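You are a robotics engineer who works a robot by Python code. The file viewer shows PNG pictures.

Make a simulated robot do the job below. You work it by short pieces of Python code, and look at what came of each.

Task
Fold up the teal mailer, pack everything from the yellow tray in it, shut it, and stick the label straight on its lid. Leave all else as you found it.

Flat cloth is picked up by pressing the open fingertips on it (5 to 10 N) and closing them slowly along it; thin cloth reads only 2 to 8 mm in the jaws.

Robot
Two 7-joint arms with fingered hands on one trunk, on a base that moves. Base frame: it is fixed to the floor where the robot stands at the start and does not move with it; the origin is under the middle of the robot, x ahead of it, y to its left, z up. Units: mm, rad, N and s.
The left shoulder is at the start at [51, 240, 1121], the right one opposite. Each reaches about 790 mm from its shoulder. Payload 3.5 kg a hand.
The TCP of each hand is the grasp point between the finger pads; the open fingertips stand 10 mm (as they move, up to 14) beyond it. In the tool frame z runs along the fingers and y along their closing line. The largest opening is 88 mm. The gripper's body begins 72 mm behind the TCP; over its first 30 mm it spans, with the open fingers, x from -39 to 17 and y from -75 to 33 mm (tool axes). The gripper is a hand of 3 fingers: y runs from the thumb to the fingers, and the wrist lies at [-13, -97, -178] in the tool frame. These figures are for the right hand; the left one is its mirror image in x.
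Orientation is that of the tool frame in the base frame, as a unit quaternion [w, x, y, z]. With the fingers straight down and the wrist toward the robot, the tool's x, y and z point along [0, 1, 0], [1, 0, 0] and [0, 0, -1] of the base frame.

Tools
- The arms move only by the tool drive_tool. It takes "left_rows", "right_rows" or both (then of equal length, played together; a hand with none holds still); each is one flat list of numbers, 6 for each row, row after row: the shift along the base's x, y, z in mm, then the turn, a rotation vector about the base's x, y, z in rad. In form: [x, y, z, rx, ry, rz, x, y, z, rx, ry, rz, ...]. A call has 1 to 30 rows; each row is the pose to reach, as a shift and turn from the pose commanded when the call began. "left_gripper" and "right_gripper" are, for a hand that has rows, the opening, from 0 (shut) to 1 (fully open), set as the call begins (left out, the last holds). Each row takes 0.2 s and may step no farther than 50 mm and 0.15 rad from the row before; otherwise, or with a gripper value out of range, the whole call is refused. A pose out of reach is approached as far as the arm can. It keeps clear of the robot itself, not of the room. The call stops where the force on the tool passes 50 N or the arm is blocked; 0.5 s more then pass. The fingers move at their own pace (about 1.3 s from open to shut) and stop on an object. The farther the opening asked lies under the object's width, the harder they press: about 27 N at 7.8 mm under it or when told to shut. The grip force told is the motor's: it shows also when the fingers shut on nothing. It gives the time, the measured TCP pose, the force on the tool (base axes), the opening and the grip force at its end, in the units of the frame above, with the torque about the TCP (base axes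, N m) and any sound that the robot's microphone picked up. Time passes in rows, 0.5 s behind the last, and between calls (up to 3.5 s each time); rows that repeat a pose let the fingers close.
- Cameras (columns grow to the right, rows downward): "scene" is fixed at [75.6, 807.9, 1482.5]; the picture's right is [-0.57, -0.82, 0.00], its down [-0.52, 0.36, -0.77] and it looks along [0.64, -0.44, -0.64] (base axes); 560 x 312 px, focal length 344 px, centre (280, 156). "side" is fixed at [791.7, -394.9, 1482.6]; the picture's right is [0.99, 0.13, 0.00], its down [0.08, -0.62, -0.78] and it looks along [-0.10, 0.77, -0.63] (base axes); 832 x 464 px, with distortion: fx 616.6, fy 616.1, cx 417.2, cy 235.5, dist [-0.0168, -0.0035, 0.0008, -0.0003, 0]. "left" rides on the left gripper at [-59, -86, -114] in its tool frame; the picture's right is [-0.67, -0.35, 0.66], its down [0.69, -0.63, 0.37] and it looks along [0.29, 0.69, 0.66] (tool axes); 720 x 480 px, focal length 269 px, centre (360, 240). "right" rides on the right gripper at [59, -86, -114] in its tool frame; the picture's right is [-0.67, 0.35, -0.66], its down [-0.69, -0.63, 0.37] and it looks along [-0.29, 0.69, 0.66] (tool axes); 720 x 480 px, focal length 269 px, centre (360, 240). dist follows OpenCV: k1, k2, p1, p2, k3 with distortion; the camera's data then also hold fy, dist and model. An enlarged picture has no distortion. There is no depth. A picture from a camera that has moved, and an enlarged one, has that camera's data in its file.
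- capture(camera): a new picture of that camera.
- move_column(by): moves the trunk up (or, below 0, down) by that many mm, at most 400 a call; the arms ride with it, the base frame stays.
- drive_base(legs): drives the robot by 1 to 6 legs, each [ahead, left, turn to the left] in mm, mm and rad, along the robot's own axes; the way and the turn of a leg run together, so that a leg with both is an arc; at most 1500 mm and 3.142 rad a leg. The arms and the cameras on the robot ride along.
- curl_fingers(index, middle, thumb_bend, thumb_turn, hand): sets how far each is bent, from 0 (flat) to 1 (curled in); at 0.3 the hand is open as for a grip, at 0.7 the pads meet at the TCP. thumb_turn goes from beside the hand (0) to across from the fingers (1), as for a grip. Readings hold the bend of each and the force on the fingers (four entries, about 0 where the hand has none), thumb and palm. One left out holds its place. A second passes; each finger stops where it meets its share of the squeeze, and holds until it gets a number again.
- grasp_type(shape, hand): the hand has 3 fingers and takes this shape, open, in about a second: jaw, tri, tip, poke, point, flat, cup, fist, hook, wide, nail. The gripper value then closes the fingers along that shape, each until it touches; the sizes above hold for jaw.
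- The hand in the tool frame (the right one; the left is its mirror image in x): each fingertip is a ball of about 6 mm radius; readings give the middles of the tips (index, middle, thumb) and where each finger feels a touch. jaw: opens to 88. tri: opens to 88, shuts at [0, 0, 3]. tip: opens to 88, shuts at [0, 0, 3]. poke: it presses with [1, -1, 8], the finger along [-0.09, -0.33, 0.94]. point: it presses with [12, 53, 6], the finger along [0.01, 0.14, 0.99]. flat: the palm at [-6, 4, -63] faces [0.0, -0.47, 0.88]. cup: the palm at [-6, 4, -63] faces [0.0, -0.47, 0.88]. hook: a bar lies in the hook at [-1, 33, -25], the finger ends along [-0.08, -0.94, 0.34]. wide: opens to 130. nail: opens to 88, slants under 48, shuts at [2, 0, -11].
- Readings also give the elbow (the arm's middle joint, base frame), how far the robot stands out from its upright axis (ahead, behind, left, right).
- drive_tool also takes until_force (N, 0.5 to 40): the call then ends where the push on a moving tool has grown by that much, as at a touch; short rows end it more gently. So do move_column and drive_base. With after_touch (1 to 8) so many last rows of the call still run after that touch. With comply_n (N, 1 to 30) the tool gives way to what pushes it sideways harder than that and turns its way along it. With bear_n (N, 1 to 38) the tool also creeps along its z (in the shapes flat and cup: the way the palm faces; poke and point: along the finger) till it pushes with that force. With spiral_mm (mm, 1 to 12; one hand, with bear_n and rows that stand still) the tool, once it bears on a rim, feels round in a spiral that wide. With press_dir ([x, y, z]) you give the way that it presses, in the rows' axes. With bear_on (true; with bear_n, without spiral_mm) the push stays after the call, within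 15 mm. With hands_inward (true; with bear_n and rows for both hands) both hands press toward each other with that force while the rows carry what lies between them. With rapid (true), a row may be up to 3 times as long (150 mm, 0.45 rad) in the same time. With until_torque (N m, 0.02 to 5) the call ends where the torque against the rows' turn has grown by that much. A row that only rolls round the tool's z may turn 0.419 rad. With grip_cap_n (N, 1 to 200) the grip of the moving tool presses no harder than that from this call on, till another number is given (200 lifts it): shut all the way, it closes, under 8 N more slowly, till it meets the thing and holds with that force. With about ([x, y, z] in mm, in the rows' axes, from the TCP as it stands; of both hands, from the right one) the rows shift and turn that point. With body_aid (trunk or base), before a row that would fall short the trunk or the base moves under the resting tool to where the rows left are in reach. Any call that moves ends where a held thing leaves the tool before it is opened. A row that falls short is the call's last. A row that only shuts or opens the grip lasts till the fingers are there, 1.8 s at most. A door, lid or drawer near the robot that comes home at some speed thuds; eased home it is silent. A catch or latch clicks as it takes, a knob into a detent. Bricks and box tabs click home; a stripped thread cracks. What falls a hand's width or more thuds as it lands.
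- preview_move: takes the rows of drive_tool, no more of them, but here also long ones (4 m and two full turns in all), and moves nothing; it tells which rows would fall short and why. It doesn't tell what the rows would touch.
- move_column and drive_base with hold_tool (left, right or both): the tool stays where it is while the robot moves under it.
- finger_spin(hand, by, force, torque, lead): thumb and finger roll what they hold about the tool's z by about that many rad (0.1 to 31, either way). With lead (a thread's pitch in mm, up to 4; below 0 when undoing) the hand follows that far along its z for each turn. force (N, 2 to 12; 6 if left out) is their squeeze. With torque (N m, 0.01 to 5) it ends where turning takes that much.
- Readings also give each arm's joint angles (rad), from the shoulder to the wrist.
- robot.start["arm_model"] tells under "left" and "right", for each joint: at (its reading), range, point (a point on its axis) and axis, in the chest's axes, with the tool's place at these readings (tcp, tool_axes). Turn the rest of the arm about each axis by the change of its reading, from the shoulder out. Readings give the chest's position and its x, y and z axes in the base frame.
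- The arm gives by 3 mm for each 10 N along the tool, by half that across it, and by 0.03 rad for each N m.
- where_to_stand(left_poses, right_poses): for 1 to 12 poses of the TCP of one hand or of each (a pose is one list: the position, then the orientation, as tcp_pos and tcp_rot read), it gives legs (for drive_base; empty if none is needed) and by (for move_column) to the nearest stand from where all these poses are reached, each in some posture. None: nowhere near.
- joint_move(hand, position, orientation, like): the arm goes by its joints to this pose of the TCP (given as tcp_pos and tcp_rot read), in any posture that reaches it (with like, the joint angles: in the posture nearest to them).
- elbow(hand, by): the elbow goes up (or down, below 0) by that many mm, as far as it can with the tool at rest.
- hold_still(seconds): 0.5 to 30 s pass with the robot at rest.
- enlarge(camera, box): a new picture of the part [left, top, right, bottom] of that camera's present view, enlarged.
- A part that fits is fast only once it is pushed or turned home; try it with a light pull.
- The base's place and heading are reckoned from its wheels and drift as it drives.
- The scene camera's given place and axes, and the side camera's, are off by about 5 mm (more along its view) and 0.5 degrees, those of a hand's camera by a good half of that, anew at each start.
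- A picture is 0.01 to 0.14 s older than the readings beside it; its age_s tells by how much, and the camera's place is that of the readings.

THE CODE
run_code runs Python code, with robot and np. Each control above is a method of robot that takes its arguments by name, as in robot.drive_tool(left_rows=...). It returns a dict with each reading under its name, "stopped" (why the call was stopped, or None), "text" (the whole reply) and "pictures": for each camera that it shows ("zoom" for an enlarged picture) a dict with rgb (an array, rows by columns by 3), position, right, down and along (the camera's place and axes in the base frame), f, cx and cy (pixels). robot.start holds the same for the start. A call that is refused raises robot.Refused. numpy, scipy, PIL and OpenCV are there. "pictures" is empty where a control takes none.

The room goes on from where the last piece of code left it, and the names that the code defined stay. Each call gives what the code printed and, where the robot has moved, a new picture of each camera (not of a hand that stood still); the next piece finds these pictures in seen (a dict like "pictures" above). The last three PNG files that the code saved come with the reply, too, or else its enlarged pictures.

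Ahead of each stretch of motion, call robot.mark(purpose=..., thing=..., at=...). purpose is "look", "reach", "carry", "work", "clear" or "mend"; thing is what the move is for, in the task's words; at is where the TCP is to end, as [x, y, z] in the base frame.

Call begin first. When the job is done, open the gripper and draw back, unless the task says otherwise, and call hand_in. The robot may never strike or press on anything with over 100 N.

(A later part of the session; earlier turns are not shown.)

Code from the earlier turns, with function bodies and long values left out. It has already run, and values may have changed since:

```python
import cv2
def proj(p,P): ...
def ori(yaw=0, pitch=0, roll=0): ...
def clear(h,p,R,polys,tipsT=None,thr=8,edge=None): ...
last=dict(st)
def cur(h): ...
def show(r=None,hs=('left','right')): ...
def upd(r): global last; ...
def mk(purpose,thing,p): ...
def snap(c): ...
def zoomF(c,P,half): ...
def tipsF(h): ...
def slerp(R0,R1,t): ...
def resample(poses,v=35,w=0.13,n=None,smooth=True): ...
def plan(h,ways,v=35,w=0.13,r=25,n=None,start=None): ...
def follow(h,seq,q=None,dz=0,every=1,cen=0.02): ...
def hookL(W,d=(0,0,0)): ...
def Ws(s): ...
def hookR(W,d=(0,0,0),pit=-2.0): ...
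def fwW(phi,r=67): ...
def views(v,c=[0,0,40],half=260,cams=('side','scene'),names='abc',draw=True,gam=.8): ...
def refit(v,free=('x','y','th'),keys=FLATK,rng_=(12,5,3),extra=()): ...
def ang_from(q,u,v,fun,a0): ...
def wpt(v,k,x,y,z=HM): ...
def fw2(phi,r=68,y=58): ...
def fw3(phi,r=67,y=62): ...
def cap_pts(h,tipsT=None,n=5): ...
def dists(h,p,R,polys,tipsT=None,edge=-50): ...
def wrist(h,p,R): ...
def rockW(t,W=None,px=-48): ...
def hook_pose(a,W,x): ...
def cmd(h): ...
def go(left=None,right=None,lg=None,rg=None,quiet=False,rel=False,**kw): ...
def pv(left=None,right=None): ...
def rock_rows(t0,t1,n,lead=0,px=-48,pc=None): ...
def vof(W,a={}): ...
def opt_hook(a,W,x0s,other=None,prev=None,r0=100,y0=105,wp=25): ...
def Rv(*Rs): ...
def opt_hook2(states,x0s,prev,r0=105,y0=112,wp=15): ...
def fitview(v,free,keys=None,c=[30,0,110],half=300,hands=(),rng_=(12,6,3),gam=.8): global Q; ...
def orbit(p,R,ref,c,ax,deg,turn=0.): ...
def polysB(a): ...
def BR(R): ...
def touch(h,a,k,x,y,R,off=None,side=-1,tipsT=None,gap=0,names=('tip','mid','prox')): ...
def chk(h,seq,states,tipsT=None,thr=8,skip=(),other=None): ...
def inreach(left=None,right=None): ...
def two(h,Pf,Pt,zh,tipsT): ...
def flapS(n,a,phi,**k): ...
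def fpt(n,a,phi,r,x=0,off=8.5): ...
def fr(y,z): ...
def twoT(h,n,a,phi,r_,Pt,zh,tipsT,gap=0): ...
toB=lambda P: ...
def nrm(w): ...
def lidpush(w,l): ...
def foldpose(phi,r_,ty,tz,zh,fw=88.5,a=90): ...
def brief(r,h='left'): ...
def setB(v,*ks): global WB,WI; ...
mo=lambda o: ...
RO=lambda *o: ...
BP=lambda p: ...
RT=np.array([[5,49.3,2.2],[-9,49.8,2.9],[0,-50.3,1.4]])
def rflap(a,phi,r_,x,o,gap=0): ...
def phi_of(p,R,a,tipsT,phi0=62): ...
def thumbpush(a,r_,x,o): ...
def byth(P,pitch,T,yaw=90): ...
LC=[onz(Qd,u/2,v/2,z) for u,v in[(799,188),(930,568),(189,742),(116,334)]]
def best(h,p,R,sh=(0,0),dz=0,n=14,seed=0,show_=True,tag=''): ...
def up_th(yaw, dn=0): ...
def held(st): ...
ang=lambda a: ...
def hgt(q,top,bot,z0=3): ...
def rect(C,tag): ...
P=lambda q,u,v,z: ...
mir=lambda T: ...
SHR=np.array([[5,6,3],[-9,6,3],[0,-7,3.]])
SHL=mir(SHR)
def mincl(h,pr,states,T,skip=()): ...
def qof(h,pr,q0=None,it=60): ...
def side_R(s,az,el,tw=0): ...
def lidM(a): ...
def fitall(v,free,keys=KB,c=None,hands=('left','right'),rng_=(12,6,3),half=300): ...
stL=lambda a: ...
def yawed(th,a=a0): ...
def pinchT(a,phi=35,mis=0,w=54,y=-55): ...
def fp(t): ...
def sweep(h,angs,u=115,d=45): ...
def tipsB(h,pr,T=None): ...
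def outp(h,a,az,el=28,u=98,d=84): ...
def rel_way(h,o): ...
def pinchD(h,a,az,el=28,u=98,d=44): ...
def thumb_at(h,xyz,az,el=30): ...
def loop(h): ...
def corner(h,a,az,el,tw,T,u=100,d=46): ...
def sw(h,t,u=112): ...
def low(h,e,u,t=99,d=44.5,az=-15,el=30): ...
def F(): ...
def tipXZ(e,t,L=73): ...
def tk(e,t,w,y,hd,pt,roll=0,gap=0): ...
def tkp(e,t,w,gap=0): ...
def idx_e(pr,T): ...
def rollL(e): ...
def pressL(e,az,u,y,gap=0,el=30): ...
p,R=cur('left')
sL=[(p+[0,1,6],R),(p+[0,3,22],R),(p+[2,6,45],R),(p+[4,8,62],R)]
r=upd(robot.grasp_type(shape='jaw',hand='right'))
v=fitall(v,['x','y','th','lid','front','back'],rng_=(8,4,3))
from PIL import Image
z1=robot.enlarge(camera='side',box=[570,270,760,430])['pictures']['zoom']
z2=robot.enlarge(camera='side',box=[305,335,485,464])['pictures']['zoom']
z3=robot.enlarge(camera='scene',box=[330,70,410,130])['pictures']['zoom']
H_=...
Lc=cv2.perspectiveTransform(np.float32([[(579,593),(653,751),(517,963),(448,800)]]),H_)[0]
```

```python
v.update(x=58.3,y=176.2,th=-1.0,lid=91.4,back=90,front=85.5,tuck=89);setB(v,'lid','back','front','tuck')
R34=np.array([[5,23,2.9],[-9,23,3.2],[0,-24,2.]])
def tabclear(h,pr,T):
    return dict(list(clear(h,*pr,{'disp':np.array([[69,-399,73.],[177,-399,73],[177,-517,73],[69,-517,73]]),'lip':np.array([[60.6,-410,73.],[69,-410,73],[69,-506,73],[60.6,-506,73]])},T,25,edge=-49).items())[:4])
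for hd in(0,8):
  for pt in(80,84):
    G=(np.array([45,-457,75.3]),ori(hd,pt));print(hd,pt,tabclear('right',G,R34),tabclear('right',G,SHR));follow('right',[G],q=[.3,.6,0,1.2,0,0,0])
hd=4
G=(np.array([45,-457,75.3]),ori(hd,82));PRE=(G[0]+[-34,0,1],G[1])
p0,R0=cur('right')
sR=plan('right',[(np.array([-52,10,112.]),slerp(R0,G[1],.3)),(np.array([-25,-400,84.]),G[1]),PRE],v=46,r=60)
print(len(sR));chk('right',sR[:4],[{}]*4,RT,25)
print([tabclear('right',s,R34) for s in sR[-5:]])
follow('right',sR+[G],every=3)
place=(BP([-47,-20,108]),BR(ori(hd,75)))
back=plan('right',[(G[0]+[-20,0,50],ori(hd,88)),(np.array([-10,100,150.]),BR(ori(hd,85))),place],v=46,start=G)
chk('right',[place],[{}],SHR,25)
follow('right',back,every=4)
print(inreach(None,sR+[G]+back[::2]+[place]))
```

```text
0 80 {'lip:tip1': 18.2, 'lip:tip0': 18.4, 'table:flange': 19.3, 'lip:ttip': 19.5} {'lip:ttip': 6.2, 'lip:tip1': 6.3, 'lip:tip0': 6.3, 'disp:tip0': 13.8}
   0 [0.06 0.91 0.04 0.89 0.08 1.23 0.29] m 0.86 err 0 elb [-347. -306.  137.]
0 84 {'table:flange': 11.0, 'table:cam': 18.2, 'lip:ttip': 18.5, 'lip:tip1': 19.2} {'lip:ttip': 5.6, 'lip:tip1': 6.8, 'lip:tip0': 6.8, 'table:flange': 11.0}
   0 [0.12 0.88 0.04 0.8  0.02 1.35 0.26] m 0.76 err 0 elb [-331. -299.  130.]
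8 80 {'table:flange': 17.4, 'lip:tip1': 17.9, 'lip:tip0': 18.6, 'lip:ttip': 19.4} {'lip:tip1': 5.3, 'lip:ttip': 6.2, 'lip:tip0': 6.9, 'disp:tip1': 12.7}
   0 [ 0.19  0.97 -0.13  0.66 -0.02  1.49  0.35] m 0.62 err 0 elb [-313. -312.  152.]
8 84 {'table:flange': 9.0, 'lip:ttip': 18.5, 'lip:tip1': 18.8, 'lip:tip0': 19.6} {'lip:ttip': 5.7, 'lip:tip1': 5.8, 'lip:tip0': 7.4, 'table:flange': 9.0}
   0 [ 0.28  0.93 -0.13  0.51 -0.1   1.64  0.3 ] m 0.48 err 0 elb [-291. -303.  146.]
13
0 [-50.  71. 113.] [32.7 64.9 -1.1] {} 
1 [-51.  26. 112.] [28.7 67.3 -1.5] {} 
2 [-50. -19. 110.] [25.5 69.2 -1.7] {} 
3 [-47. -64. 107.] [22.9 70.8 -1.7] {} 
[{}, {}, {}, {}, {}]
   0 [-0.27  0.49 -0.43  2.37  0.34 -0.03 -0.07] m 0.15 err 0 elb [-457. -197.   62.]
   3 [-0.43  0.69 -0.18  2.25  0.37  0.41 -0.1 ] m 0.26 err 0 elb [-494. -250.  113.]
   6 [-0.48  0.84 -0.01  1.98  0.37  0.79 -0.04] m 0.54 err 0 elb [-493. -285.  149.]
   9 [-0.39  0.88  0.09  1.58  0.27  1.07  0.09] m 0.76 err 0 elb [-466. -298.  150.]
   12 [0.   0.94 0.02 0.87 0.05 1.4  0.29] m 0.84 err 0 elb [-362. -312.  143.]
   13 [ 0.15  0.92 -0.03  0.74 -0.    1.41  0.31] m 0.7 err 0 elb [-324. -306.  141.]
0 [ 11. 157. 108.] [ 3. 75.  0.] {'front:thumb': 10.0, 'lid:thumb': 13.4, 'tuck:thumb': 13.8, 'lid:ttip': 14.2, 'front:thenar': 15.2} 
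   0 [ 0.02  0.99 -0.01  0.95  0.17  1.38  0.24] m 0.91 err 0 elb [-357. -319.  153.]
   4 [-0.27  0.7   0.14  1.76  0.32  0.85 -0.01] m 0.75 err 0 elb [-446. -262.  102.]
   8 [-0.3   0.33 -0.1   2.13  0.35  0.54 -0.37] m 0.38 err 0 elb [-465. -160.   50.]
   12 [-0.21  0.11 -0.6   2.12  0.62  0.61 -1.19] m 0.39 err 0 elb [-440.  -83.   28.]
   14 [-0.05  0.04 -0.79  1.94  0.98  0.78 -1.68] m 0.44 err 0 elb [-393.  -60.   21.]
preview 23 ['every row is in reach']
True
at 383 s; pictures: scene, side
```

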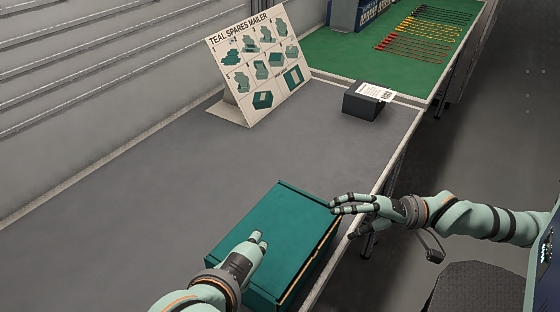

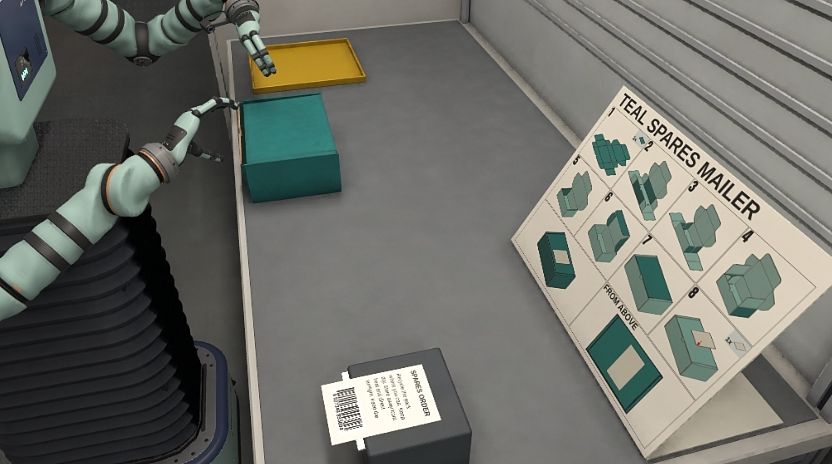

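```python
G=(np.array([45,-457,75.3]),ori(0.3,82));PRE=(G[0]+[-30,0,0.5],G[1])
sR=plan('right',[(np.array([-50,10,112.]),slerp(R0,G[1],.3)),(np.array([-20,-410,83.]),G[1]),PRE],v=44,r=60)
sR=sR[:-1]+resample([sR[-2],sR[-1]],n=2)
mk('reach','label',PRE[0])
r=go(right=sR,rg=34/88)
print(last['right_fingertips'])
from PIL import ImageDraw
def over(q,polys=(),pts=(),s=2,name=None):
    im=Image.fromarray(q['rgb']).resize((q['rgb'].shape[1]*s,q['rgb'].shape[0]*s),Image.LANCZOS);d=ImageDraw.Draw(im)
    for pl_ in polys:
        uv=proj(q,np.array(pl_))*s;d.line([tuple(a) for a in uv]+[tuple(uv[0])],fill=(255,0,0),width=1)
    for p_ in pts:
        u,w=proj(q,p_)*s;rr=6*q['f']*s/((np.asarray(p_)-q['position'])@q['along']);d.ellipse([u-rr,w-rr,u+rr,w+rr],outline=(255,255,0))
    if name: im.save(name)
    return im
tp=tipsF('right')
qa=zoomF('side',[50,-457,75],95);over(qa,[LC],tp,2,'a.png')
qb=zoomF('scene',[50,-457,75],120);over(qb,[LC],tp,3,'b.png')
qc=snap('right');over(qc,[LC],tp,2,'c.png')
```

```text
rows 15 []
t 386.9 stopped: None {}
  left tcp [ 40.3 294.8 135.4] ypr [-81.9  24.3  18.2] F [0.1 0.6 0. ] w 48.2 gf 0.1 ff [0.0, 0.0, 0.0, 0.0, 0.1, 0.0] q [ 0.46  0.66 -0.13  2.06  1.87 -1.46 -0.47]
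     tips [[(36.5), (266.3), (143.1)], [(49.1), (267.6), (147.2)], [(42.4), (322.0), (121.0)]]
  right tcp [  15.1 -457.2   74.3] ypr [ 0.2 81.8  0.1] F [0.3 0.3 0.6] w 34.4 gf 0.0 ff [0.0, 0.1, 0.0, 0.0, 0.0, 0.1] q [-0.04  0.92  0.05  0.96  0.14  1.3   0.24]
     tips [[(21.6), (-451.3), (97.0)], [(21.4), (-467.4), (97.0)], [(14.5), (-457.3), (51.6)]]
[[6.0, 23.4, 3.2], [-10.1, 23.4, 3.0], [-0.1, -22.5, 2.7]]
at 387 s; pictures: scene, right, side, a.png, b.png, c.png
```

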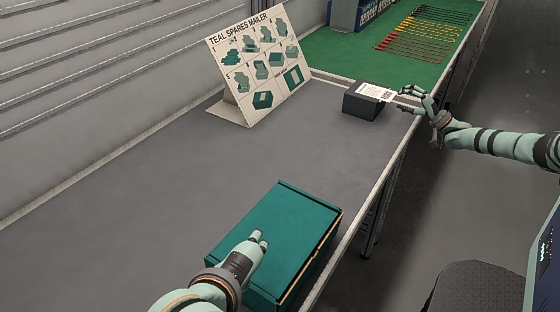

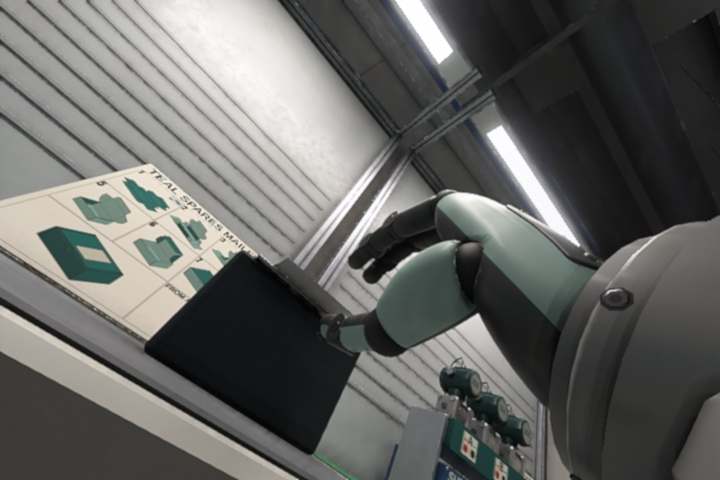

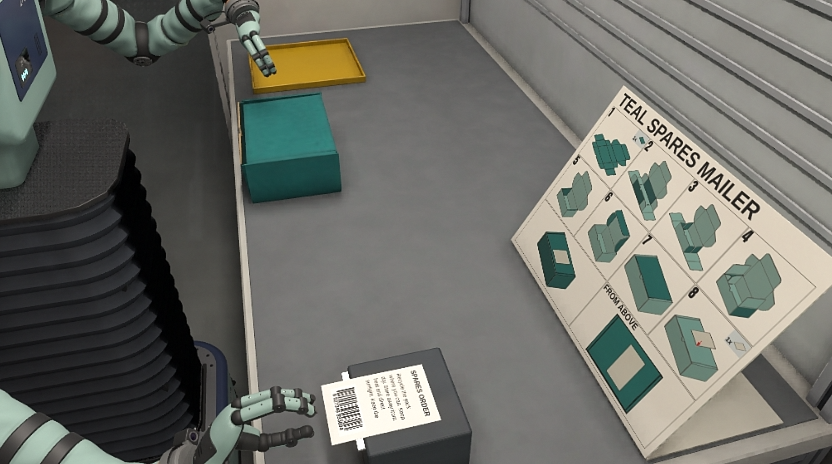

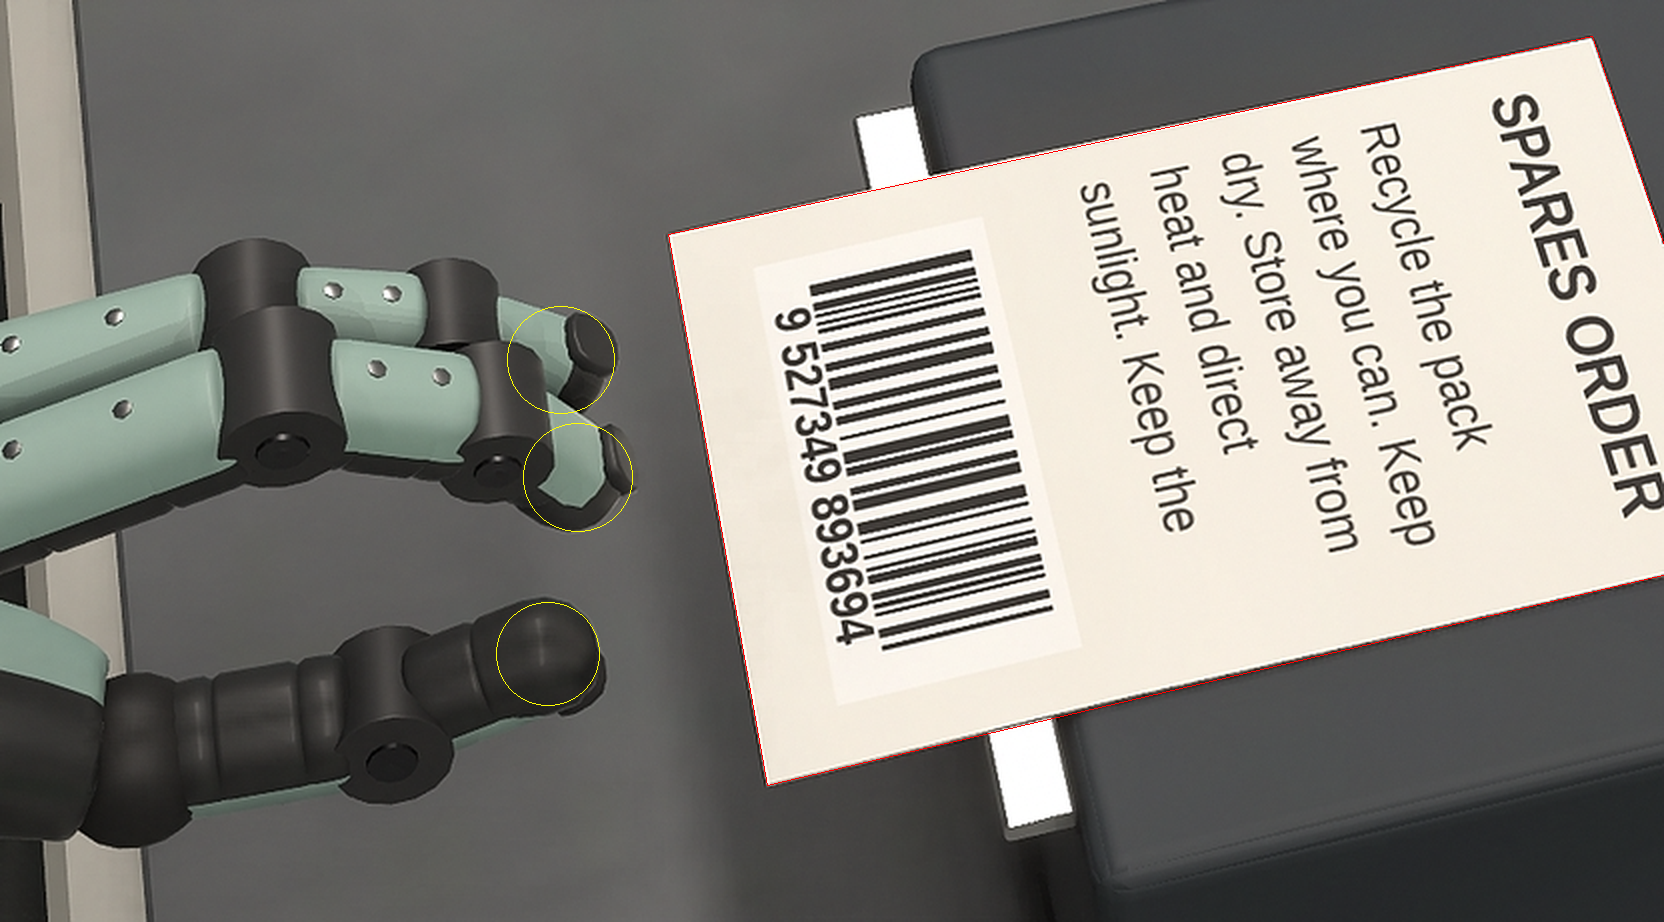

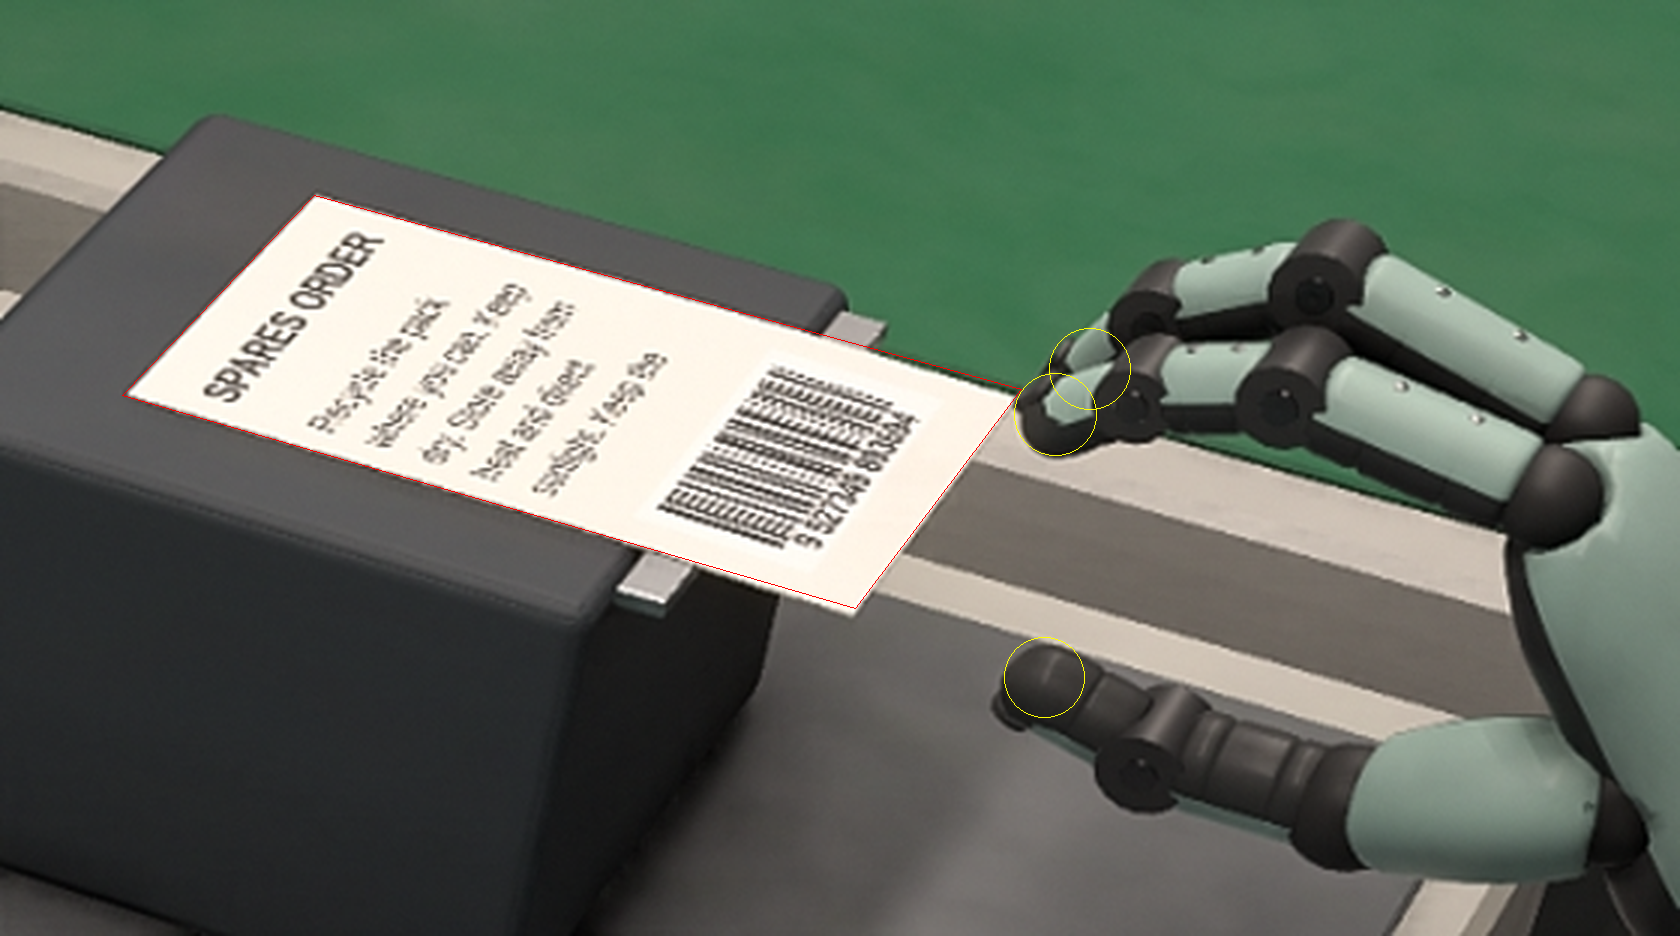

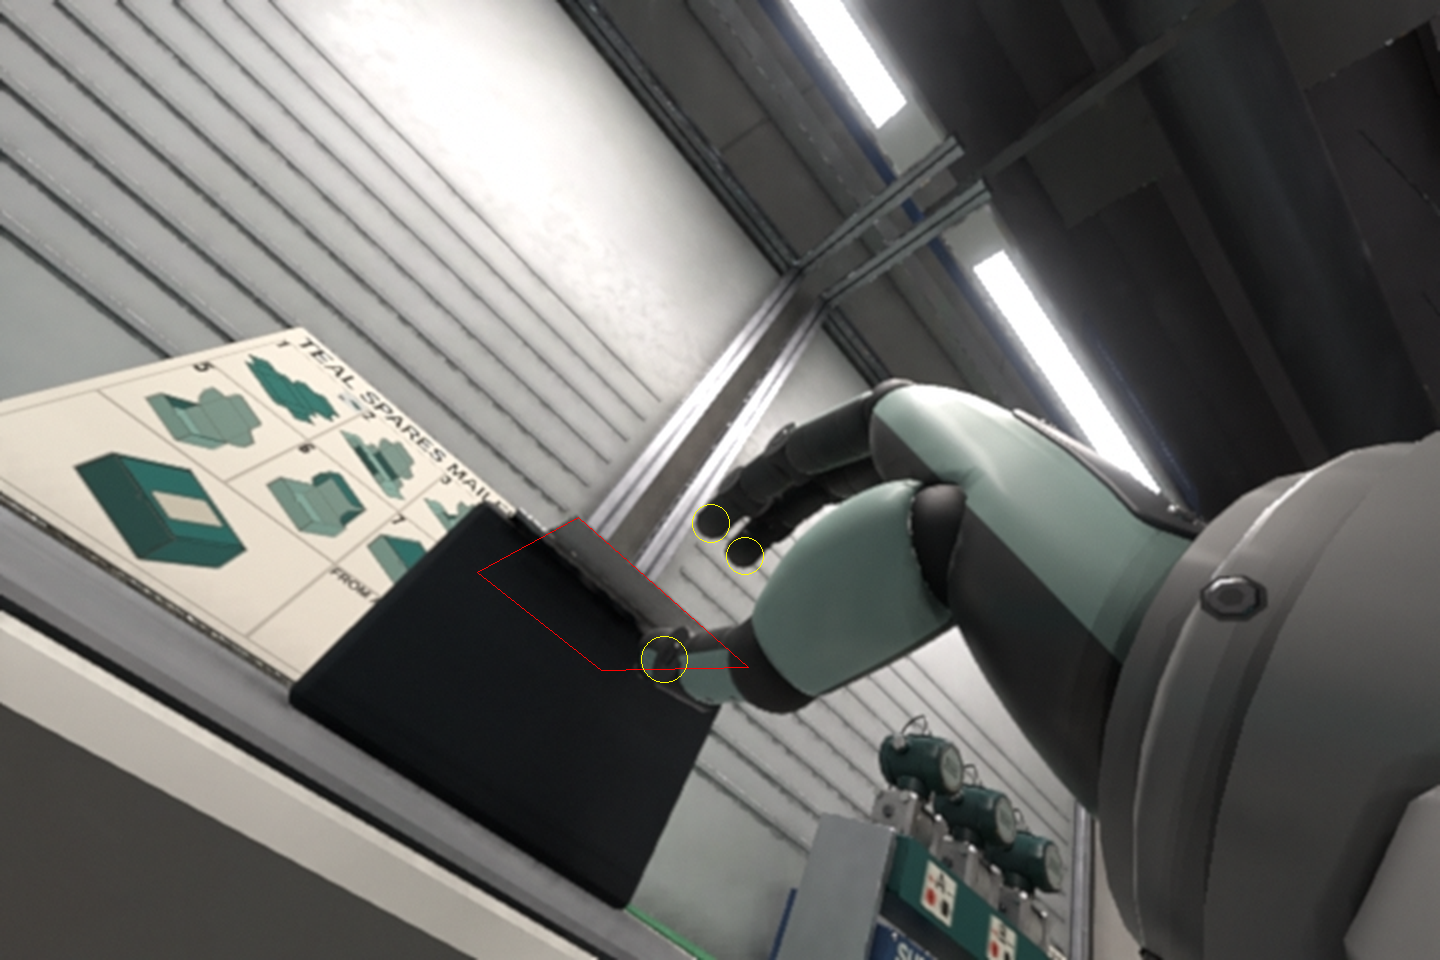

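```python
G=(np.array([45.5,-457,76.0]),ori(0.3,83))
mk('reach','label',G[0])
r=go(right=plan('right',[G],n=3),rg=22/88,quiet=True)
if not r['stopped']:
    r=go(right=[G]*3,rg=0,grip_cap_n=10)
print(last['right_fingertips'])
tp=tipsF('right')
qa=zoomF('side',[70,-457,75],105);over(qa,[LC],tp,2,'a.png')
qb=zoomF('scene',[70,-457,75],120);over(qb,[LC],tp,3,'b.png')
qc=snap('right');over(qc,[LC],tp,2,'c.png')
```

```text
rows 3 []
rows 3 ['left_mean force: [-0.3, -0.21, 0.13]', 'right_mean force: [0.16, -0.14, 0.81]', 'right_touch: [[5.1, 1.0, 3.4], [-9.8, 0.1, 3.0], [-0.6, 0.3, 1.7]]']
t 389.7 stopped: None {}
  left tcp [ 40.5 295.  135.3] ypr [-81.9  24.3  18.2] F [ 0.6  0.3 -0.1] w 48.2 gf 0.0 ff [0.0, 0.0, 0.0, 0.0, 0.0, 0.0] q [ 0.46  0.66 -0.13  2.07  1.87 -1.46 -0.47]
     tips [[(36.7), (266.4), (143.0)], [(49.3), (267.7), (147.1)], [(42.6), (322.1), (120.9)]]
  right tcp [  46.2 -457.2   75.2] ypr [ 0.3 83.   0.2] F [1.3 0.3 1.3] w 0.0 gf 10.4 ff [6.6, 2.8, 0.0, 0.0, 7.8, 0.0] q [ 0.1   0.91 -0.    0.83  0.09  1.33  0.25]
     tips [[(50.8), (-451.8), (79.9)], [(49.0), (-466.8), (80.2)], [(47.7), (-457.0), (71.0)]]
[[5.4, 5.2, 4.0], [-9.6, 5.4, 2.1], [0.2, -4.0, 2.0]]
at 390 s; pictures: scene, right, side, a.png, b.png, c.png
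```

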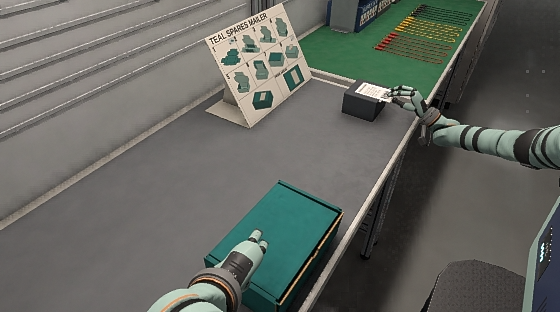

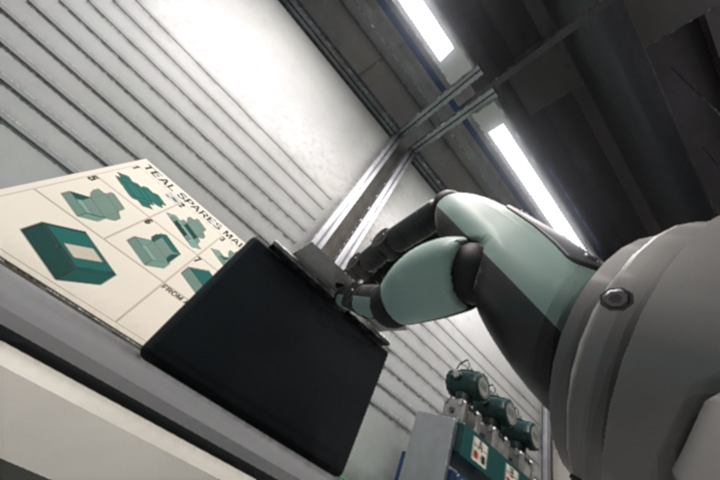

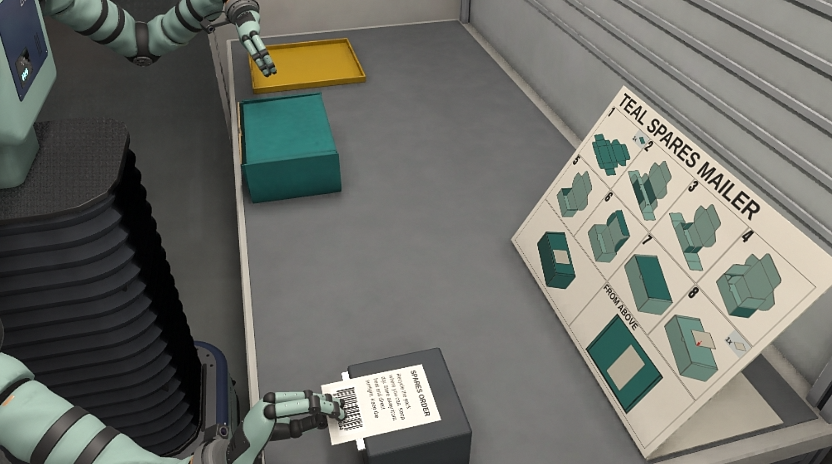

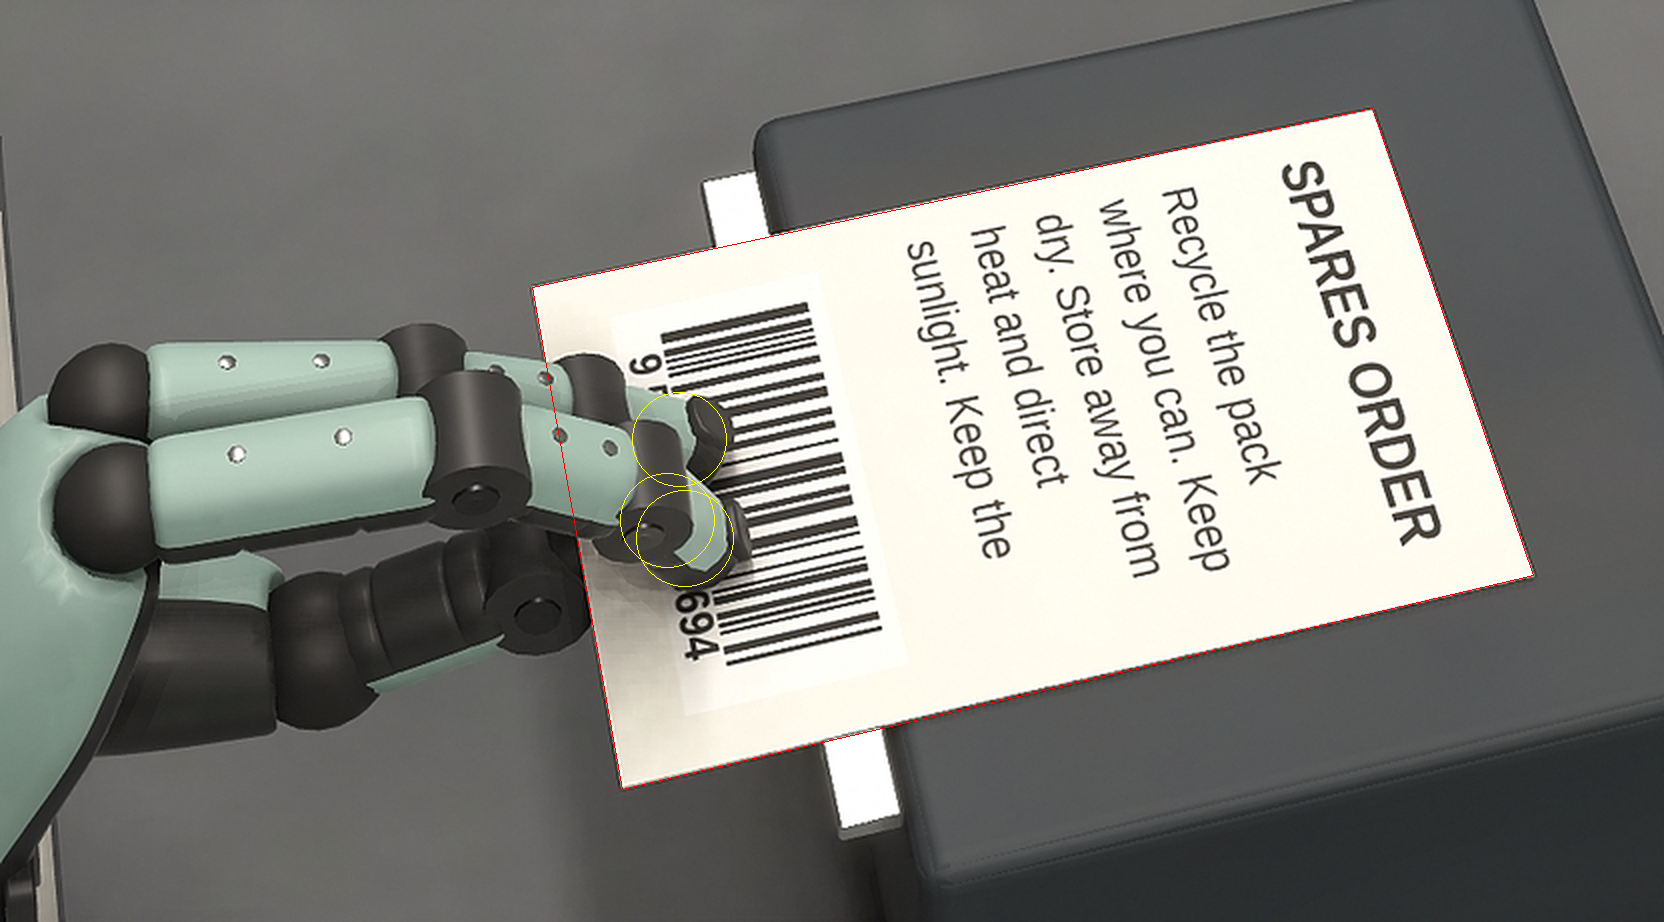

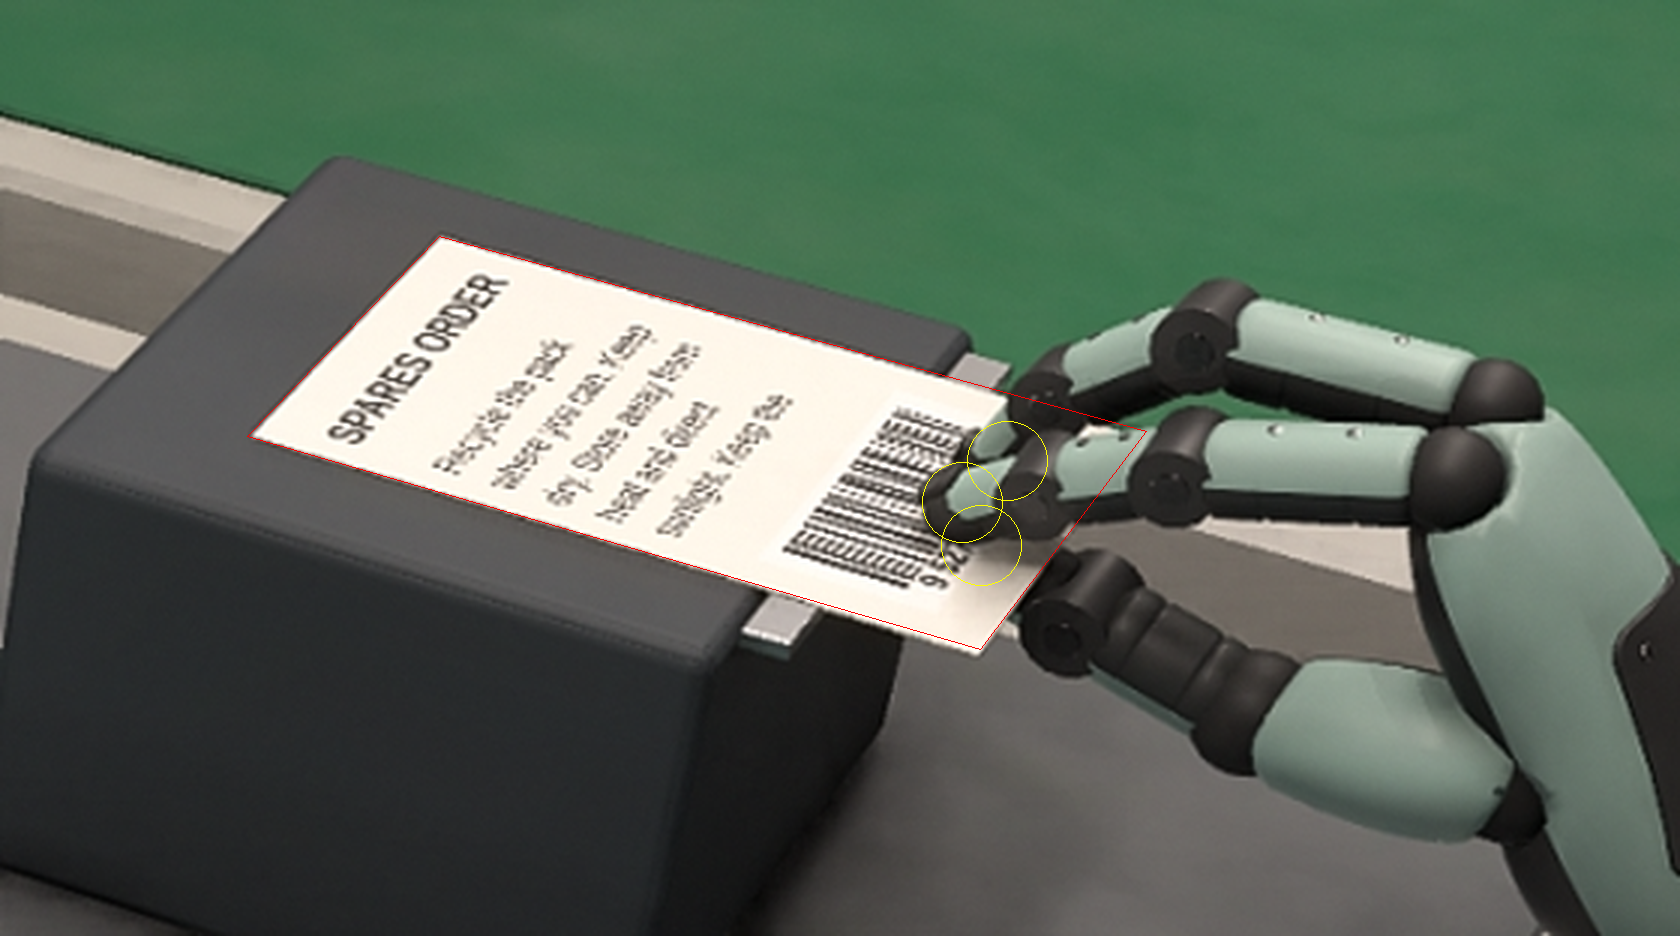

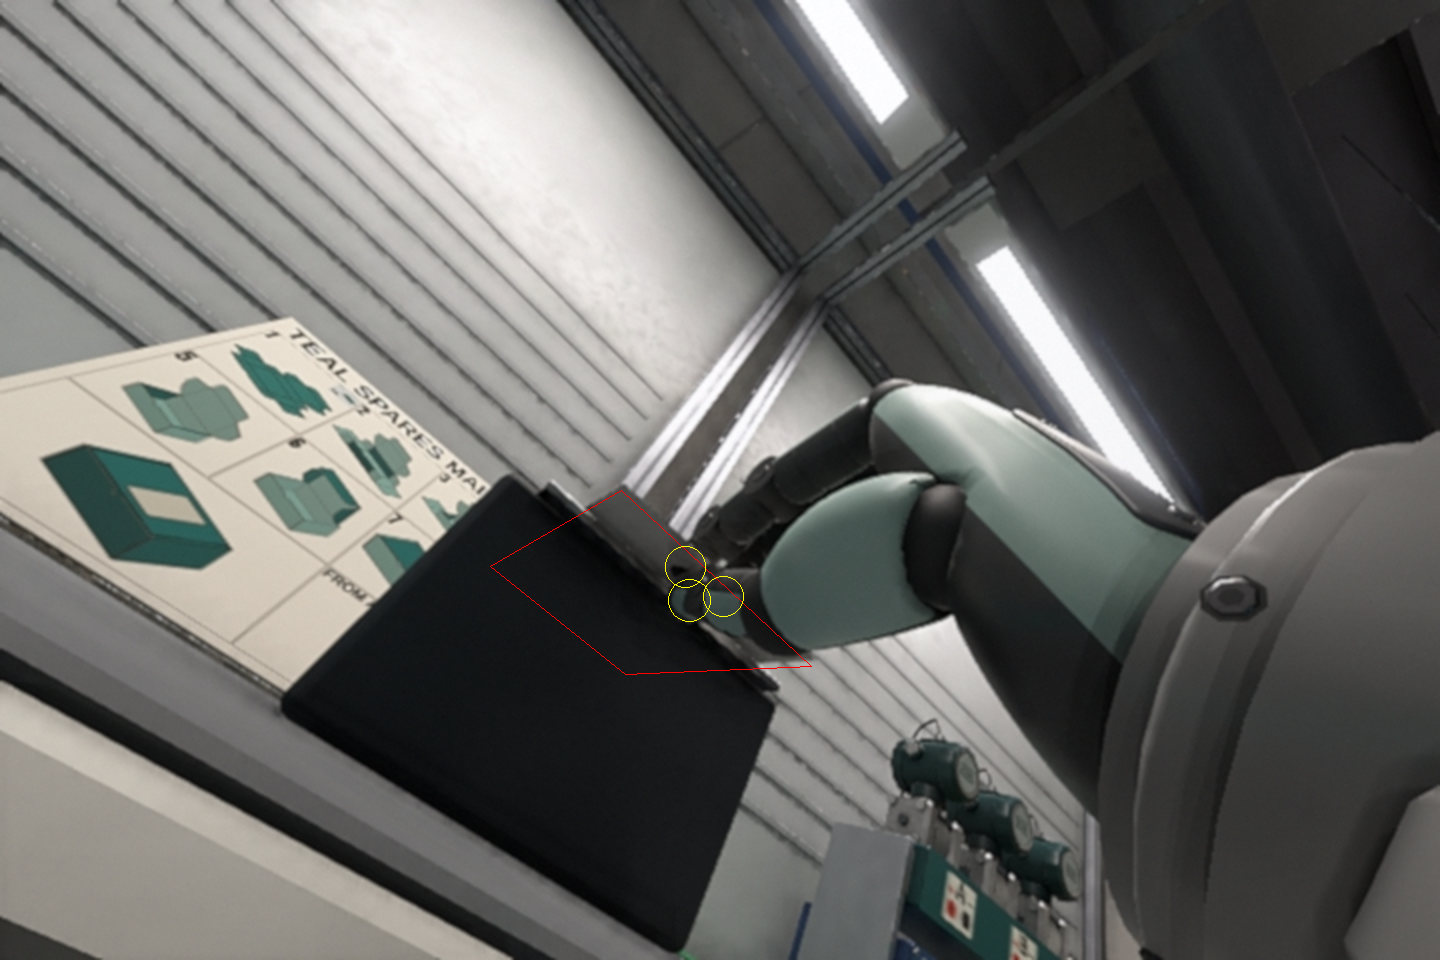

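```python
p,R=cmd('right')
rows=[(p+np.array(d),R) for d in([-3,0,1],[-7,0,2.5],[-12,0,5],[-17,0,8],[-21,0,12])]
mk('carry','label',rows[-1][0])
r=go(right=rows,until_force=7)
print(last['right_fingertips'])
tp=tipsF('right')
qa=zoomF('side',[60,-457,80],115);over(qa,[LC],tp,2,'a.png')
qb=zoomF('scene',[60,-457,80],120);over(qb,[LC],tp,3,'b.png')
qc=snap('right');over(qc,[LC],tp,2,'c.png')
```

```text
rows 5 ['right_touch: [[4.8, 1.0, 4.4], [-10.4, 1.4, 2.6], [0.2, 0.4, 2.4]]', "stopped in row 3 (right hand): the force on the tool changed by as much as was asked; the commanded pose now lies on the row's line, as far along as the tool got"]
t 390.8 stopped: stopped in row 3 (right hand): the force on the tool changed by as much as was asked; the commanded pose now lies on the row's line, as far along as the tool got {}
  left tcp [ 39.9 294.8 135.5] ypr [-81.8  24.3  18.3] F [ 0.1 -0.5 -0.1] w 48.2 gf 0.2 ff [0.0, 0.1, 0.0, 0.0, 0.1, 0.0] q [ 0.46  0.66 -0.13  2.06  1.87 -1.46 -0.47]
     tips [[(36.1), (266.3), (143.2)], [(48.7), (267.6), (147.3)], [(41.9), (322.0), (121.1)]]
  right tcp [  41.4 -456.9   76.2] ypr [ 0.2 83.   0.3] F [-2.7  0.1  0.9] w 0.0 gf 9.9 ff [7.2, 3.4, 0.0, 0.0, 9.3, 0.0] q [0.09 0.91 0.   0.84 0.1  1.33 0.25]
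     tips [[(46.0), (-451.5), (80.9)], [(44.2), (-466.5), (81.2)], [(42.9), (-456.7), (72.0)]]
[[5.4, 5.2, 4.0], [-9.6, 5.4, 2.1], [0.2, -4.0, 2.0]]
at 391 s; pictures: scene, right, side, a.png, b.png, c.png
```

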